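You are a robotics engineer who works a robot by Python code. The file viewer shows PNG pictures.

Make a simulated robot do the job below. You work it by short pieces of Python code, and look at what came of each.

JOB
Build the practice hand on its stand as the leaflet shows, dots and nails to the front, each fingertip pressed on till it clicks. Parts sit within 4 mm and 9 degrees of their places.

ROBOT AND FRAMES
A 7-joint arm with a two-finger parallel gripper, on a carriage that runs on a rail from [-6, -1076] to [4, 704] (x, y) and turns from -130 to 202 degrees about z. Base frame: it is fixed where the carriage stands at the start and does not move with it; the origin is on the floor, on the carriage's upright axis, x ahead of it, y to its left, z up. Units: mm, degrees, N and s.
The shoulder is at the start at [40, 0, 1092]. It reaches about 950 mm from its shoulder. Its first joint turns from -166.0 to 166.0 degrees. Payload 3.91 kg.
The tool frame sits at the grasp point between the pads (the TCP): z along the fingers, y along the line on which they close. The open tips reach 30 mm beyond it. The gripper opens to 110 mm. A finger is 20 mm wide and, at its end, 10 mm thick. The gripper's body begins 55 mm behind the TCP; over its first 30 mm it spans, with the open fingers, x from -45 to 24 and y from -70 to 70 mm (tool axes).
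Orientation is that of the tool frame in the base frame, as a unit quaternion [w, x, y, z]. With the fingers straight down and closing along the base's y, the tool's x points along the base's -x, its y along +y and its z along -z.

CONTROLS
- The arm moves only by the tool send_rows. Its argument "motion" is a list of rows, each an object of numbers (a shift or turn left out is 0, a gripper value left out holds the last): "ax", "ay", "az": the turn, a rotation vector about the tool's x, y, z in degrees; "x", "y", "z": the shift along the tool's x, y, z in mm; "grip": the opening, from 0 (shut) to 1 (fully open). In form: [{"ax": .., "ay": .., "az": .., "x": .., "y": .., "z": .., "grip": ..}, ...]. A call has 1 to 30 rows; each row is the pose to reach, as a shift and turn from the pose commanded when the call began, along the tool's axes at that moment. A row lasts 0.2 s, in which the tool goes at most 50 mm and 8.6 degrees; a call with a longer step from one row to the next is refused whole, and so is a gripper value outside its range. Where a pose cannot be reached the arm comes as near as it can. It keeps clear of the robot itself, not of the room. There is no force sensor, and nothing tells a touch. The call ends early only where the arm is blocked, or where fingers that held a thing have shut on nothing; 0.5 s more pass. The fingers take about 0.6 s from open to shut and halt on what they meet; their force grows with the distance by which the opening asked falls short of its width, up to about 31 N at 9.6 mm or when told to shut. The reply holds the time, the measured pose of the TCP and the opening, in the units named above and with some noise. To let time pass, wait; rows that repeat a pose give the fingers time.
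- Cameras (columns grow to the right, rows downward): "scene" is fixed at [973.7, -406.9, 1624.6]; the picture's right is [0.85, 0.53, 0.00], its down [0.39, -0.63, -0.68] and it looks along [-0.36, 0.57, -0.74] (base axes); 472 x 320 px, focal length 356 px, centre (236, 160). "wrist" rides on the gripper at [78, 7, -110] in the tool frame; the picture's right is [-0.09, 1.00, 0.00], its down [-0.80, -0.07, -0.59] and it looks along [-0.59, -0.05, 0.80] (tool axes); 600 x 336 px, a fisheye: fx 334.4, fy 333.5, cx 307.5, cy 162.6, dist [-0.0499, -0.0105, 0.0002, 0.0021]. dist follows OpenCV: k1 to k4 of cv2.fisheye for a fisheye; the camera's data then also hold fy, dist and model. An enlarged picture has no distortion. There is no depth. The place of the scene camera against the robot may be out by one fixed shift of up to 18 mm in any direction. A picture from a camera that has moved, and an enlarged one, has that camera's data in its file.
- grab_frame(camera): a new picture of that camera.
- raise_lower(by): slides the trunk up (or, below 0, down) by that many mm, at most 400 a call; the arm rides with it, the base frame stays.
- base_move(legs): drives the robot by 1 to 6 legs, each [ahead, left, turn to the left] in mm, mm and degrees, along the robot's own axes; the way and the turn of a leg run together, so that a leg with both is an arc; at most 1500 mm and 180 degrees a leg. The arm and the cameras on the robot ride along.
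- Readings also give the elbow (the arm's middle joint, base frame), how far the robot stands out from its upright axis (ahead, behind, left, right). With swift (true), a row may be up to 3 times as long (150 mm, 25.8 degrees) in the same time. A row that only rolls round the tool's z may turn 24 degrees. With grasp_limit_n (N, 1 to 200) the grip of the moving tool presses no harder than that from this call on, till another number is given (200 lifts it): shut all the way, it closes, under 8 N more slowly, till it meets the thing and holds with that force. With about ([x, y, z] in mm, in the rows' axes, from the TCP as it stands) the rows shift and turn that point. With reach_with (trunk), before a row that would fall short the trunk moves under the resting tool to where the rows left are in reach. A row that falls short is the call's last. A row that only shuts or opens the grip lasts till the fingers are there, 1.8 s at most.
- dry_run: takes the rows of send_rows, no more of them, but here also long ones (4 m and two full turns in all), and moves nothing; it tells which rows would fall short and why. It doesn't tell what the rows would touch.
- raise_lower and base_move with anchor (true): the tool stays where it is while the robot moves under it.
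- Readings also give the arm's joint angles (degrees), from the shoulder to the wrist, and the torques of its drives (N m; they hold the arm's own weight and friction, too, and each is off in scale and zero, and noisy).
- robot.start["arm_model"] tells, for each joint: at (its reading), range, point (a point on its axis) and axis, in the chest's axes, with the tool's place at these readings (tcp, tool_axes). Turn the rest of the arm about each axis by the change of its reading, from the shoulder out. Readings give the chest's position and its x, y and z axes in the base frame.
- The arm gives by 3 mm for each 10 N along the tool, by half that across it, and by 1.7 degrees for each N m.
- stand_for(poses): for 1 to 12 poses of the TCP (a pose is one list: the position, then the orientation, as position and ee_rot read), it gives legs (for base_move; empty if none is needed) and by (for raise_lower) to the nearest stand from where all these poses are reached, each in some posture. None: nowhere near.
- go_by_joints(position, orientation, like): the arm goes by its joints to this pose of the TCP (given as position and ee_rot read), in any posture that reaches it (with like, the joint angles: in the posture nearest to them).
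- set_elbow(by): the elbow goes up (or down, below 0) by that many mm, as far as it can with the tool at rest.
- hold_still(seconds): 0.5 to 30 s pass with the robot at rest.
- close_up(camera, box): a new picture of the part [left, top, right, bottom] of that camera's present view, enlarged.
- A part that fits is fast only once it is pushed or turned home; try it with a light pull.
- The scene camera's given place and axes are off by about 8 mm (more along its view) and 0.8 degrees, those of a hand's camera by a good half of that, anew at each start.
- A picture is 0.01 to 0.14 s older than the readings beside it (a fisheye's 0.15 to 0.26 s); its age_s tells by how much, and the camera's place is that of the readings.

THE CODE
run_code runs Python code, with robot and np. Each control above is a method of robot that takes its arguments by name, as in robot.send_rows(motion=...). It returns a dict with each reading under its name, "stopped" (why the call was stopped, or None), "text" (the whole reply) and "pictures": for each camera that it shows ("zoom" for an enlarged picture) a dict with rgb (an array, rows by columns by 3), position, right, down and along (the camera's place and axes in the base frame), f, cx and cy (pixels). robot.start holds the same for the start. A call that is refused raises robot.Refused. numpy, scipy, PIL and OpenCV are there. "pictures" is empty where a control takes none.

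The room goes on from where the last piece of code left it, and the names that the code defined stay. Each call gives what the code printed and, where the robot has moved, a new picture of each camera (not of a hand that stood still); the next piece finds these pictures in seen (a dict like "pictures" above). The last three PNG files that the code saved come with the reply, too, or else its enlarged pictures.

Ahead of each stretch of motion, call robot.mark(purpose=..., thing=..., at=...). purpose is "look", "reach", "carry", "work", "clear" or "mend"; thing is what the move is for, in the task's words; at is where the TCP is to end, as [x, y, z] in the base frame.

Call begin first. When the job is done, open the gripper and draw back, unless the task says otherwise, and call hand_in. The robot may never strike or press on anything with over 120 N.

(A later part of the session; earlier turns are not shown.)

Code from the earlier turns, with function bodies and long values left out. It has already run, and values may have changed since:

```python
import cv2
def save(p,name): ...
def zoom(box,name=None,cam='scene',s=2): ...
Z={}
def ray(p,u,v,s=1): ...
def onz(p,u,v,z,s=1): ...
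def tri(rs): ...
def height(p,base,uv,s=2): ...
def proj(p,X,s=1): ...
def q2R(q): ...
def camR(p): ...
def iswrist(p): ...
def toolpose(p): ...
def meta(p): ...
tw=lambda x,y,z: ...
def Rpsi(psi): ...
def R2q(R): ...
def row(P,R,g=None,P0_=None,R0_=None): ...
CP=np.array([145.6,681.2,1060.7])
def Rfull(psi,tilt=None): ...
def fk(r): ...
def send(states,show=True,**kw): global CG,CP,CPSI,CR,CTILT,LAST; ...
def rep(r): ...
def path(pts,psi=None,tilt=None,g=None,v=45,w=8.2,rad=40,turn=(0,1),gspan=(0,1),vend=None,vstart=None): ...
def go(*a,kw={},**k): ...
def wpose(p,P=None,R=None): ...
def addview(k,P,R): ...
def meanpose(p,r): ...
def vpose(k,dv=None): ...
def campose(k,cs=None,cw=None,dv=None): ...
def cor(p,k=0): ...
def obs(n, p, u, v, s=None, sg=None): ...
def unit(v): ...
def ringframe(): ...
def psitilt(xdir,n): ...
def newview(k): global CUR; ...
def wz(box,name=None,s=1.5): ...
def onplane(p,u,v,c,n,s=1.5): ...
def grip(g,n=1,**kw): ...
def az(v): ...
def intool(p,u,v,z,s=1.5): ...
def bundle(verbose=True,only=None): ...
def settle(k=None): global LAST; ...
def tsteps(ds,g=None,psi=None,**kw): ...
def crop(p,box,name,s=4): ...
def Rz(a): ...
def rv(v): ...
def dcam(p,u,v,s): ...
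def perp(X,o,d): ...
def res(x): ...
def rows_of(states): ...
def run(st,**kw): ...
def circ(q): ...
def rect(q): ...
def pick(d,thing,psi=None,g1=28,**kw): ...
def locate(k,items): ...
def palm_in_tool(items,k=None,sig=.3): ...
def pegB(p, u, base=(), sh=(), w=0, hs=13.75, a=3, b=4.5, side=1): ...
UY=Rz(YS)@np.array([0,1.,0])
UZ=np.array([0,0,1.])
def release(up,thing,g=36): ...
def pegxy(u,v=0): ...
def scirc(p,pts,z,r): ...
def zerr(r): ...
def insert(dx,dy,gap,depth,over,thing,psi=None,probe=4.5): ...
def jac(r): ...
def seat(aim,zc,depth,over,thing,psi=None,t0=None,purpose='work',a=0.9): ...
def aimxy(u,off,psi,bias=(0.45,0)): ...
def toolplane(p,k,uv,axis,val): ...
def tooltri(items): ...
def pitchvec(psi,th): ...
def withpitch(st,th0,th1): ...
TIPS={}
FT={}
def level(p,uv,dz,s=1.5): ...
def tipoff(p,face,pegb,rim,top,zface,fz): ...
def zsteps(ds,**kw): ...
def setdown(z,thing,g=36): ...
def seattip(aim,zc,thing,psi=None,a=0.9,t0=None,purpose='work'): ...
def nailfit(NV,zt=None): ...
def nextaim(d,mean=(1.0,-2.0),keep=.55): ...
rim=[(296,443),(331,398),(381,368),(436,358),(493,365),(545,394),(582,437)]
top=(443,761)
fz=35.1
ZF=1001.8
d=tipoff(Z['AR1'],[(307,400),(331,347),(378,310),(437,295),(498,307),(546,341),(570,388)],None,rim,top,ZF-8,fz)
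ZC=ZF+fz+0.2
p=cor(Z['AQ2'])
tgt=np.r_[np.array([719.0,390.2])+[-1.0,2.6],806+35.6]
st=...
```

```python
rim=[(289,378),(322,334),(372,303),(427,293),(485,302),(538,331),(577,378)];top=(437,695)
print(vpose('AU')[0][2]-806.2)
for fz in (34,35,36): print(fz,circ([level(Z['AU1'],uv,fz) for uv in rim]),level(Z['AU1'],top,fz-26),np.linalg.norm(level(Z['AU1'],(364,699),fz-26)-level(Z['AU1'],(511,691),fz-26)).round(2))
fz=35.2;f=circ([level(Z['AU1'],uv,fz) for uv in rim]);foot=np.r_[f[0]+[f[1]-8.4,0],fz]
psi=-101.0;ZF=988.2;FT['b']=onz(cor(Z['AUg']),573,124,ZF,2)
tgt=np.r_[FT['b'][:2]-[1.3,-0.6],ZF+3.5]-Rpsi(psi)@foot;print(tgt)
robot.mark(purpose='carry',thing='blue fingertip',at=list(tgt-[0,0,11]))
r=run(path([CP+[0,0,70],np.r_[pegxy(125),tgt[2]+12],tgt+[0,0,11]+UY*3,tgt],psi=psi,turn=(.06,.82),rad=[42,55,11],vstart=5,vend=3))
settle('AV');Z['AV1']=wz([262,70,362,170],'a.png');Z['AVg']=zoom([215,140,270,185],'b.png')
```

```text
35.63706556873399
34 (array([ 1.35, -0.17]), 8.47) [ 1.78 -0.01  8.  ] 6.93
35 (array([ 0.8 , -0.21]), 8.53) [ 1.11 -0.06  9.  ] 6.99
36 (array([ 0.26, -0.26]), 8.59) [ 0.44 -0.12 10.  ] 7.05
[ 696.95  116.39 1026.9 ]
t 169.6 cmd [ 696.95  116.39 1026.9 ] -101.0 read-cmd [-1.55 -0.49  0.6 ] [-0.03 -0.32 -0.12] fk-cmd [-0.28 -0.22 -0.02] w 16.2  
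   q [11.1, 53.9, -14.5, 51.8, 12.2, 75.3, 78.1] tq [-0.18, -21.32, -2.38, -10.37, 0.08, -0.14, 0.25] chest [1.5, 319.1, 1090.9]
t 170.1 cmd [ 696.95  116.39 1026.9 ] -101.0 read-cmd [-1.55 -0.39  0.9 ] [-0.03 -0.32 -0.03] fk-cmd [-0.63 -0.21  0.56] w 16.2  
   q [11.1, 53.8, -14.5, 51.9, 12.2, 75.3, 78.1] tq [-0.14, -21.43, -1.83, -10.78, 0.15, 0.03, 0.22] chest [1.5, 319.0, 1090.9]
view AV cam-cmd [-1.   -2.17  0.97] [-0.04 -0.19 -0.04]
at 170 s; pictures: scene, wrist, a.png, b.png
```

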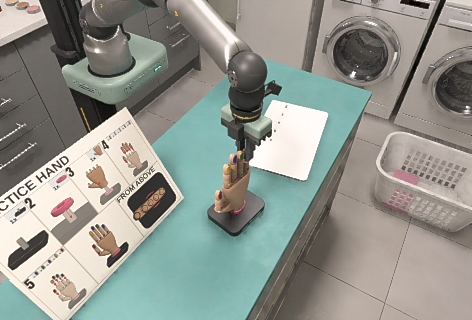

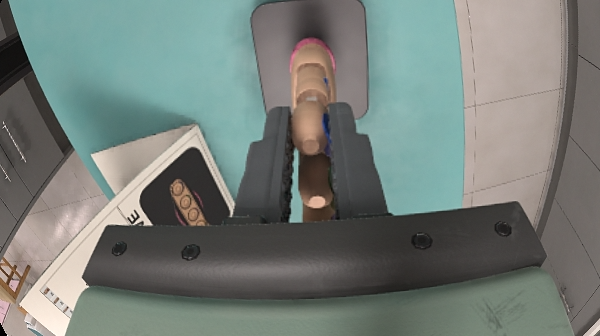

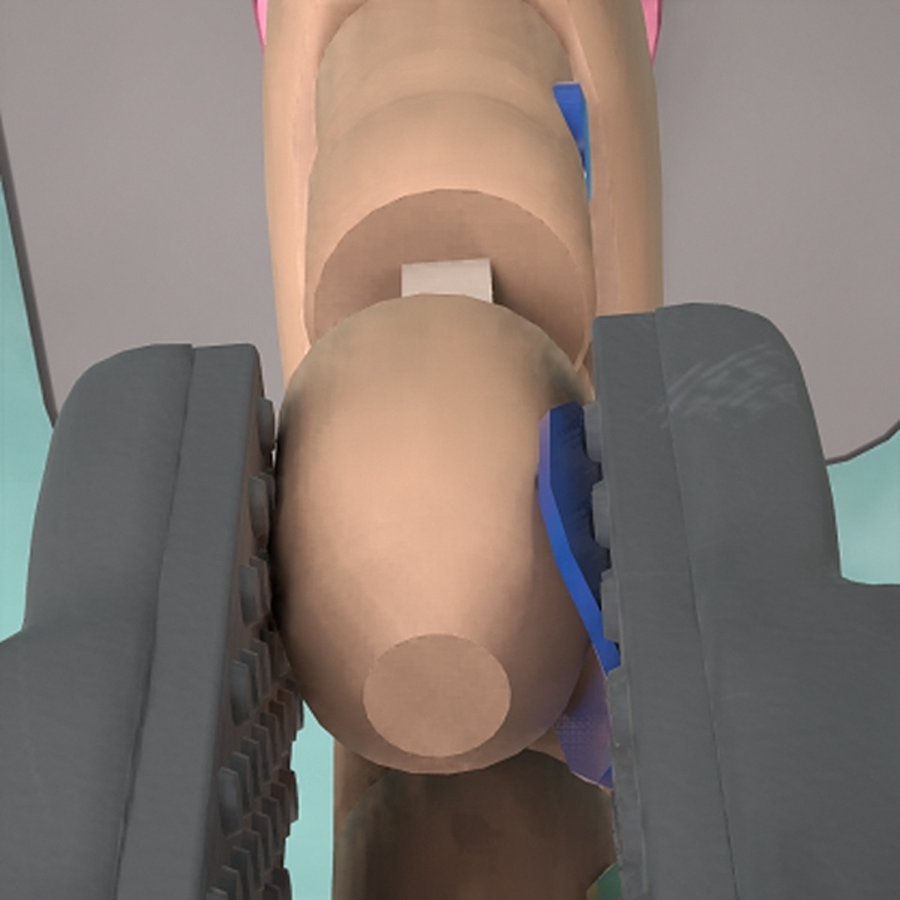

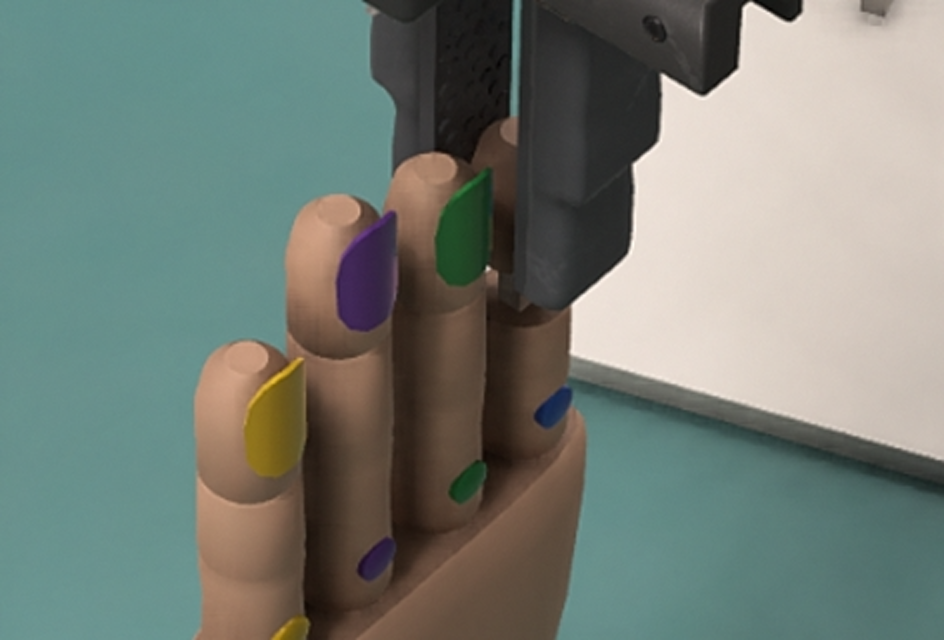

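```python
d=tipoff(Z['AV1'],[(314,312),(334,250),(383,206),(450,189),(518,204),(567,248),(587,305)],[(402,264),(490,258)],rim,top,ZF-8,fz)
assert np.linalg.norm(d)<3.5
ZC=ZF+fz
ok=seattip(nextaim(d,mean=(0.7,-1.8)),ZC,'blue fingertip')
settle('AW');Z['AW1']=wz([262,70,362,170],'a.png',s=1);Z['AWg']=zoom([215,140,270,185],'b.png')
```

```text
dz 46.6 face (array([2.18, 1.18]), 7.88) peg [2.19 1.2 ] w 5.03 yaw 0.9
dz 47.6 face (array([1.69, 1.16]), 7.93) peg [1.72 1.17] w 5.06 yaw 0.9
dz 48.6 face (array([1.19, 1.13]), 7.98) peg [1.25 1.14] w 5.1 yaw 0.9
foot (array([ 0.75, -0.11]), 8.55) top [ 1.   -0.05  9.2 ]
offset [0.76 1.28]
err [-1.27 -1.28] shift [0.51 0.74]
t 171.8 cmd [ 697.46  117.13 1018.8 ] -101.0 read-cmd [-0.96 -0.43  1.5 ] [-0.03 -0.32 -0.03] fk-cmd [1.03 0.6  0.31] w 16.2  
   q [10.9, 54.4, -14.5, 52.1, 12.3, 74.4, 78.2] tq [-0.57, -19.06, -1.39, -8.04, 0.25, -0.08, 0.25] chest [1.2, 319.1, 1090.9]
probe: z lag 0.9 dtq [2.37 2.74]
t 172.8 cmd [ 697.46  117.13 1006.8 ] -101.0 read-cmd [-0.26 -2.33  7.7 ] [ 0.01 -0.73 -0.03] fk-cmd [ 1.69 -0.63  6.79] w 16.2  
   q [11.0, 54.6, -14.4, 52.6, 12.4, 73.4, 78.0] tq [0.68, -13.22, -1.16, -4.37, -0.07, -0.33, 0.18] chest [0.8, 320.3, 1092.2]
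TCP z 1014.0431025472174 seated would be 1015.4000000000001
t 173.4 cmd [ 697.46  117.13 1006.8 ] -101.0 read-cmd [-0.46 -2.33  7.7 ] [ 0.01 -0.73 -0.03] fk-cmd [ 0.73 -0.56  5.56] w 16.2  
   q [11.0, 54.6, -14.4, 52.8, 12.4, 73.4, 78.0] tq [0.34, -13.49, -1.53, -4.11, -0.18, -0.16, 0.25] chest [0.9, 320.2, 1092.1]
view AW cam-cmd [-0.15 -1.33  6.1 ] [-0.03 -0.64  0.02]
at 173 s; pictures: scene, wrist, a.png, b.png
```

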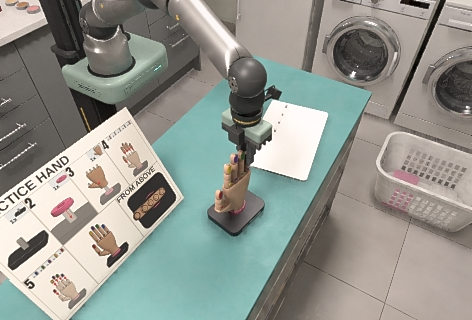

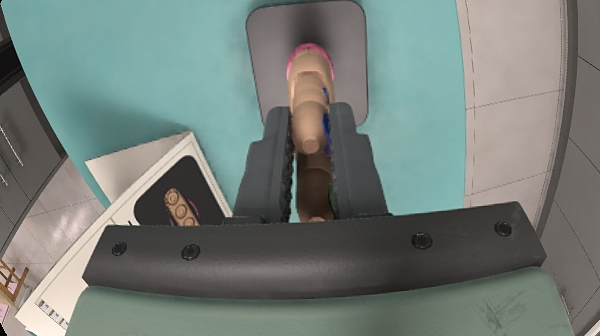

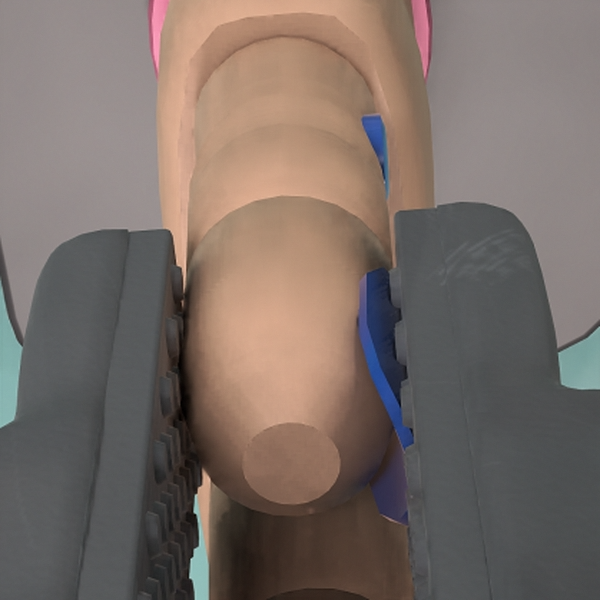

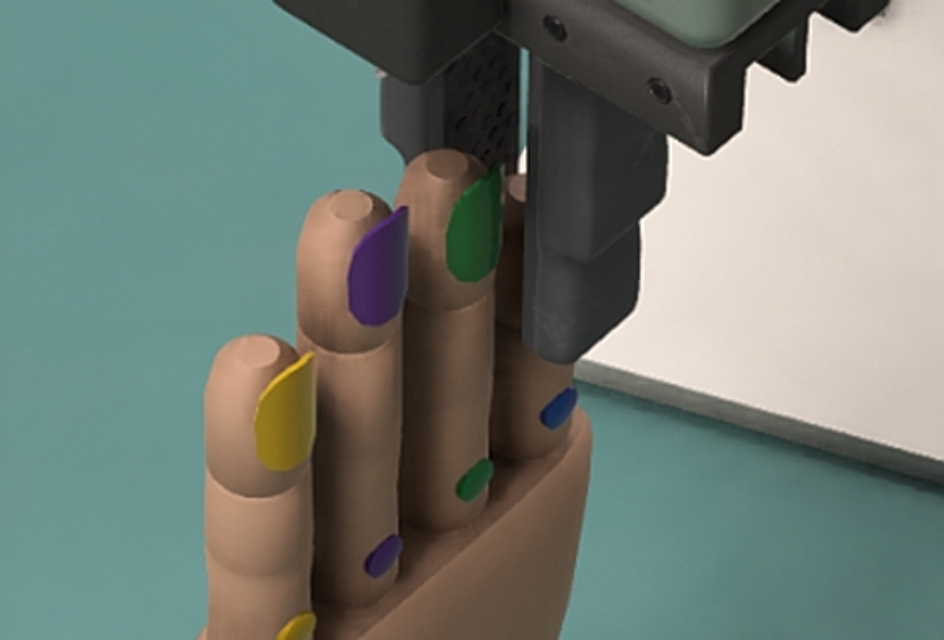

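```python
r=zsteps([5,8.5,11.6])
settle('AX');Z['AX1']=wz([262,70,362,170],'a.png',s=1);Z['AXg']=zoom([215,140,270,185],'b.png')
```

```text
t 174.5 cmd [ 697.46  117.13 1018.4 ] -101.0 read-cmd [ 0.24 -2.63 -0.4 ] [-0.02 -0.16 -0.03] fk-cmd [ 0.77  0.31 -0.48] w 16.2  
   q [10.9, 54.5, -14.5, 52.1, 12.2, 74.4, 78.2] tq [-0.57, -22.02, -1.36, -10.23, 0.43, -0.1, 0.2] chest [1.7, 319.9, 1092.1]
t 175.0 cmd [ 697.46  117.13 1018.4 ] -101.0 read-cmd [ 0.14 -2.73 -0.3 ] [-0.02 -0.16 -0.03] fk-cmd [ 0.74 -0.97 -0.48] w 16.2  
   q [11.0, 54.5, -14.5, 52.1, 12.2, 74.3, 78.1] tq [-0.57, -21.24, -1.28, -10.86, 0.36, 0.02, 0.25] chest [1.7, 320.0, 1092.1]
view AX cam-cmd [-0.53 -2.19 -0.93] [-0.19 -0.21 -0.08]
at 175 s; pictures: scene, wrist, a.png, b.png
```

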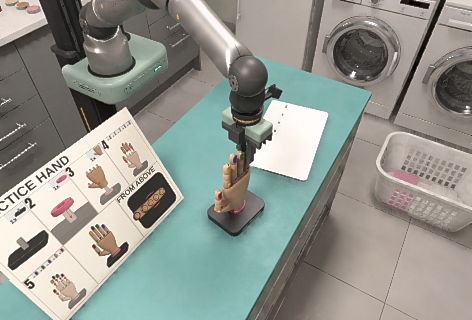

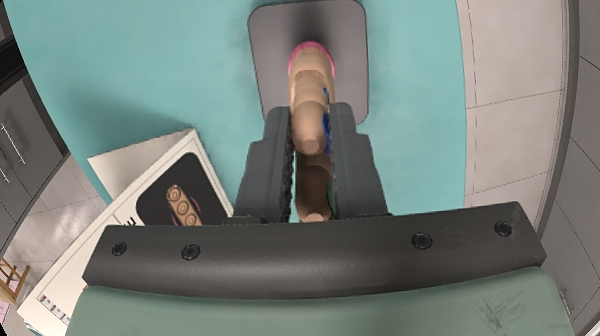

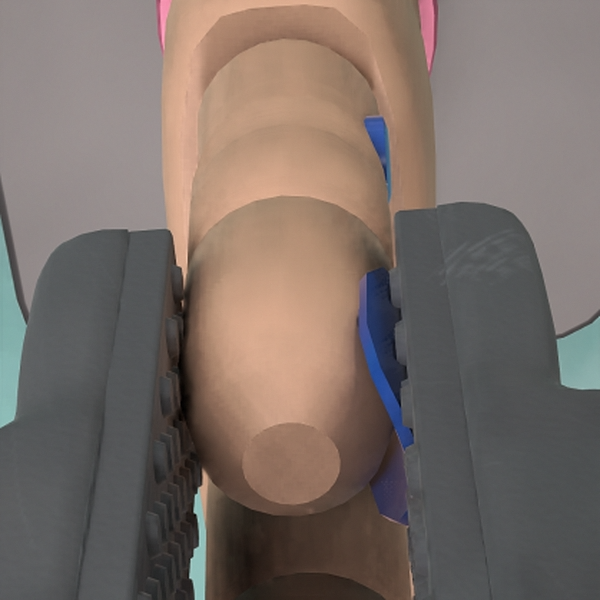

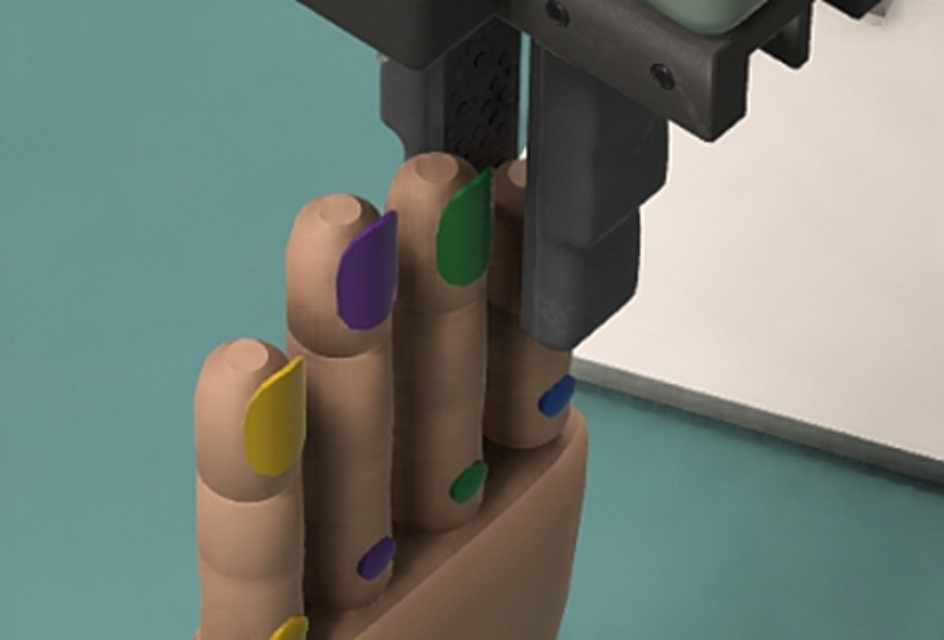

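```python
setdown(1013.2,'blue fingertip',g=44)
tgt=np.array([610,290,1075.])
robot.mark(purpose='clear',thing='practice hand',at=list(tgt))
r=run(path([CP+UY*70+UZ*35,tgt],g=110,rad=35,vstart=8,vend=6))
settle('AY');Z['AYg']=zoom([190,142,280,240],'a.png');Z['AYg2']=zoom([200,145,270,215],'b.png');Z['leaf']=zoom([80,215,140,275],'c.png')
```

```text
t 175.6 cmd [ 697.46  117.13 1013.2 ] -101.0 read-cmd [ 0.54 -1.63  2.1 ] [-0.03 -0.32 -0.03] fk-cmd [ 0.51 -1.06  0.51] w 16.2  
   q [11.0, 54.7, -14.5, 52.4, 12.3, 73.9, 78.1] tq [0.14, -19.47, -1.47, -9.44, 0.37, -0.04, 0.16] chest [1.5, 320.1, 1092.2]
t 178.5 cmd [ 610.  290. 1075.] -101.0 read-cmd [ 0.1 -2.2 -0.2] [-0.28 -0.38  0.04] fk-cmd [-0.15 -0.61  0.37] w 109.8  
   q [-7.9, 31.3, -15.9, 84.8, 8.9, 64.8, 91.4] tq [-0.35, -16.28, -1.19, -10.15, 0.3, 0.07, 0.25] chest [1.8, 320.0, 1092.1]
t 179.0 cmd [ 610.  290. 1075.] -101.0 read-cmd [ 0.1 -2.2 -0.3] [-0.03 -0.32 -0.03] fk-cmd [ 0.44 -0.26 -0.01] w 109.8  
   q [-7.9, 31.4, -15.9, 84.7, 9.0, 64.8, 91.4] tq [-0.16, -16.2, -1.6, -10.38, 0.21, 0.07, 0.22] chest [1.7, 320.0, 1092.1]
view AY cam-cmd [-0.4  -0.83  0.22] [-0.06 -0.16 -0.04]
at 179 s; pictures: scene, wrist, a.png, b.png, c.png
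```

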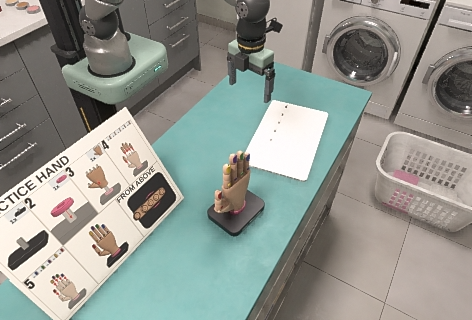

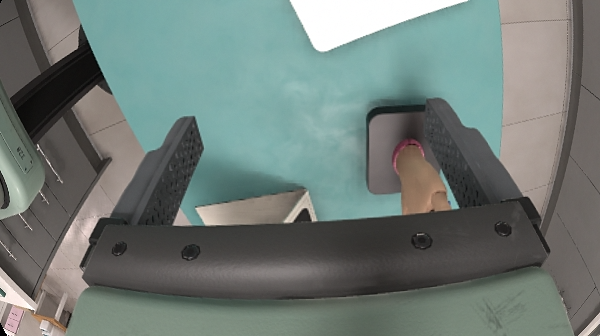

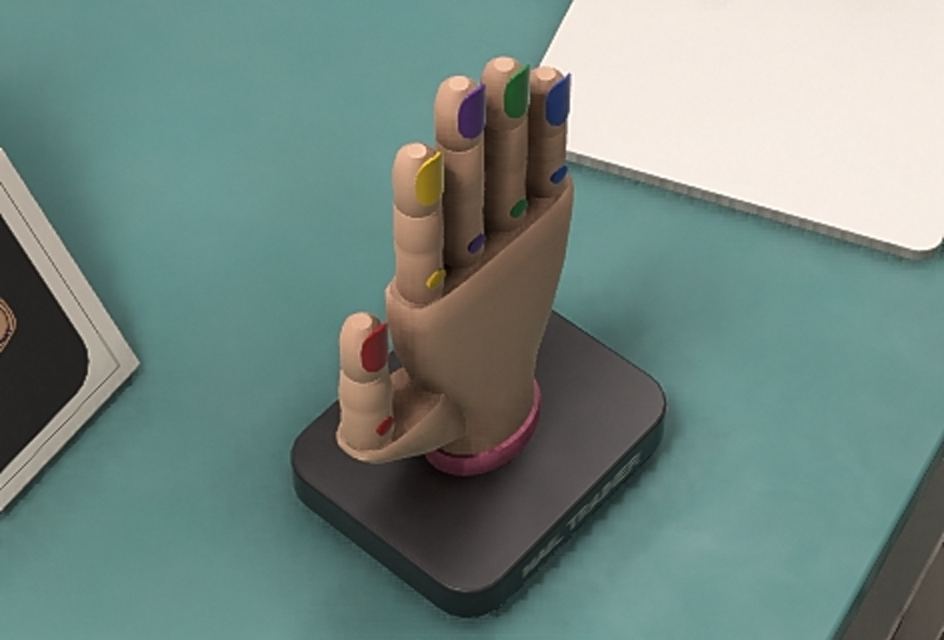

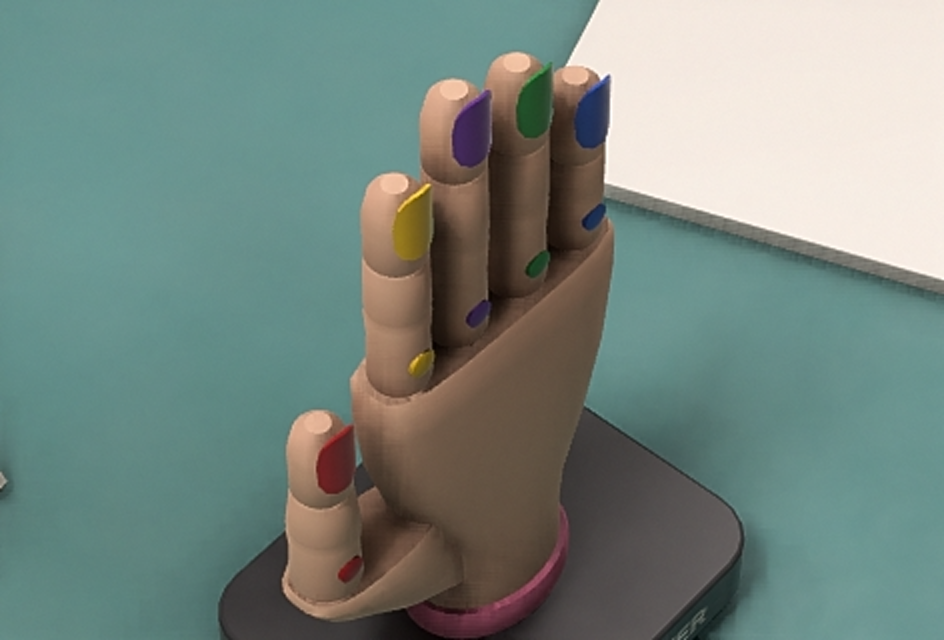

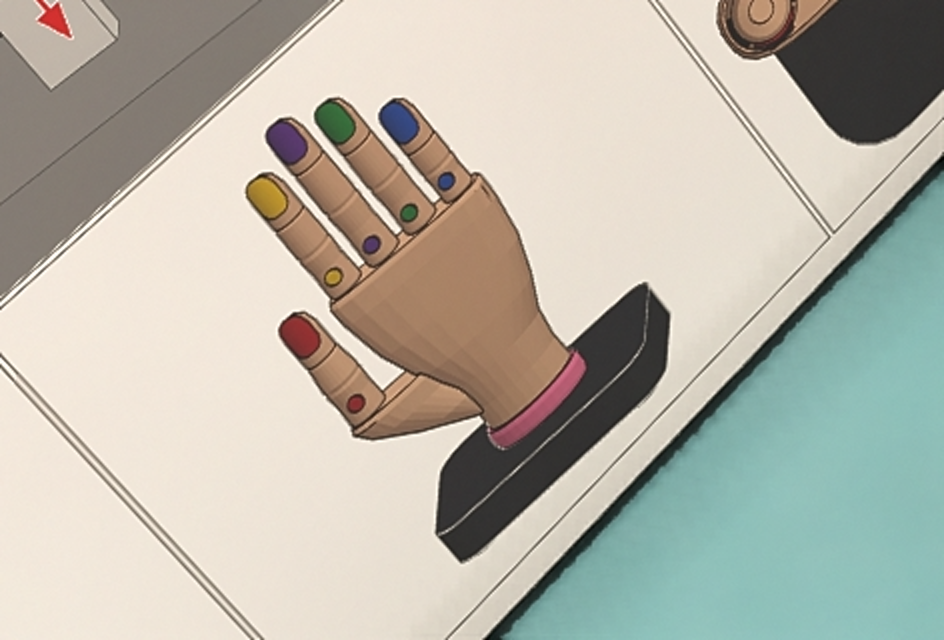

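```python
p=cor(Z['AYg2'])
for n_,u,z,uv in [('red',-63.8,925.4,(319,422)),('yellow',-34.5,993.8,(394,183)),('purple',-11.5,1010.3,(454,90)),('green',11.5,1001.6,(517,62)),('blue',34.5,980.2,(575,75))]:
    X=np.r_[pegxy(u),z+26];o,d=ray(p,*uv,2);print(n_,'miss across the view, mm',round(float(np.linalg.norm(perp(X,o,d))),1))
a=zoom([196,182,276,238]);sh=cv2.phaseCorrelate(cv2.cvtColor(a['rgb'][210:,60:400],cv2.COLOR_RGB2GRAY).astype(float),cv2.cvtColor(Z['stand']['rgb'][210:,60:400],cv2.COLOR_RGB2GRAY).astype(float));print('stand shift px',sh)
```

```text
red miss across the view, mm 1.5
yellow miss across the view, mm 0.5
purple miss across the view, mm 0.5
green miss across the view, mm 0.4
blue miss across the view, mm 0.7
stand shift px ((-0.008320256463349551, -0.007987485870025068), 0.9699843905798237)
at 179 s; pictures: 432_zoom.png
```

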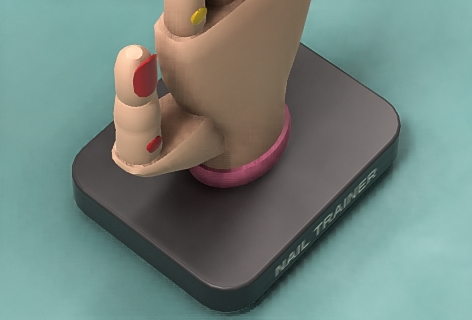

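Request:
hand_in()

```text
Handed in.
```

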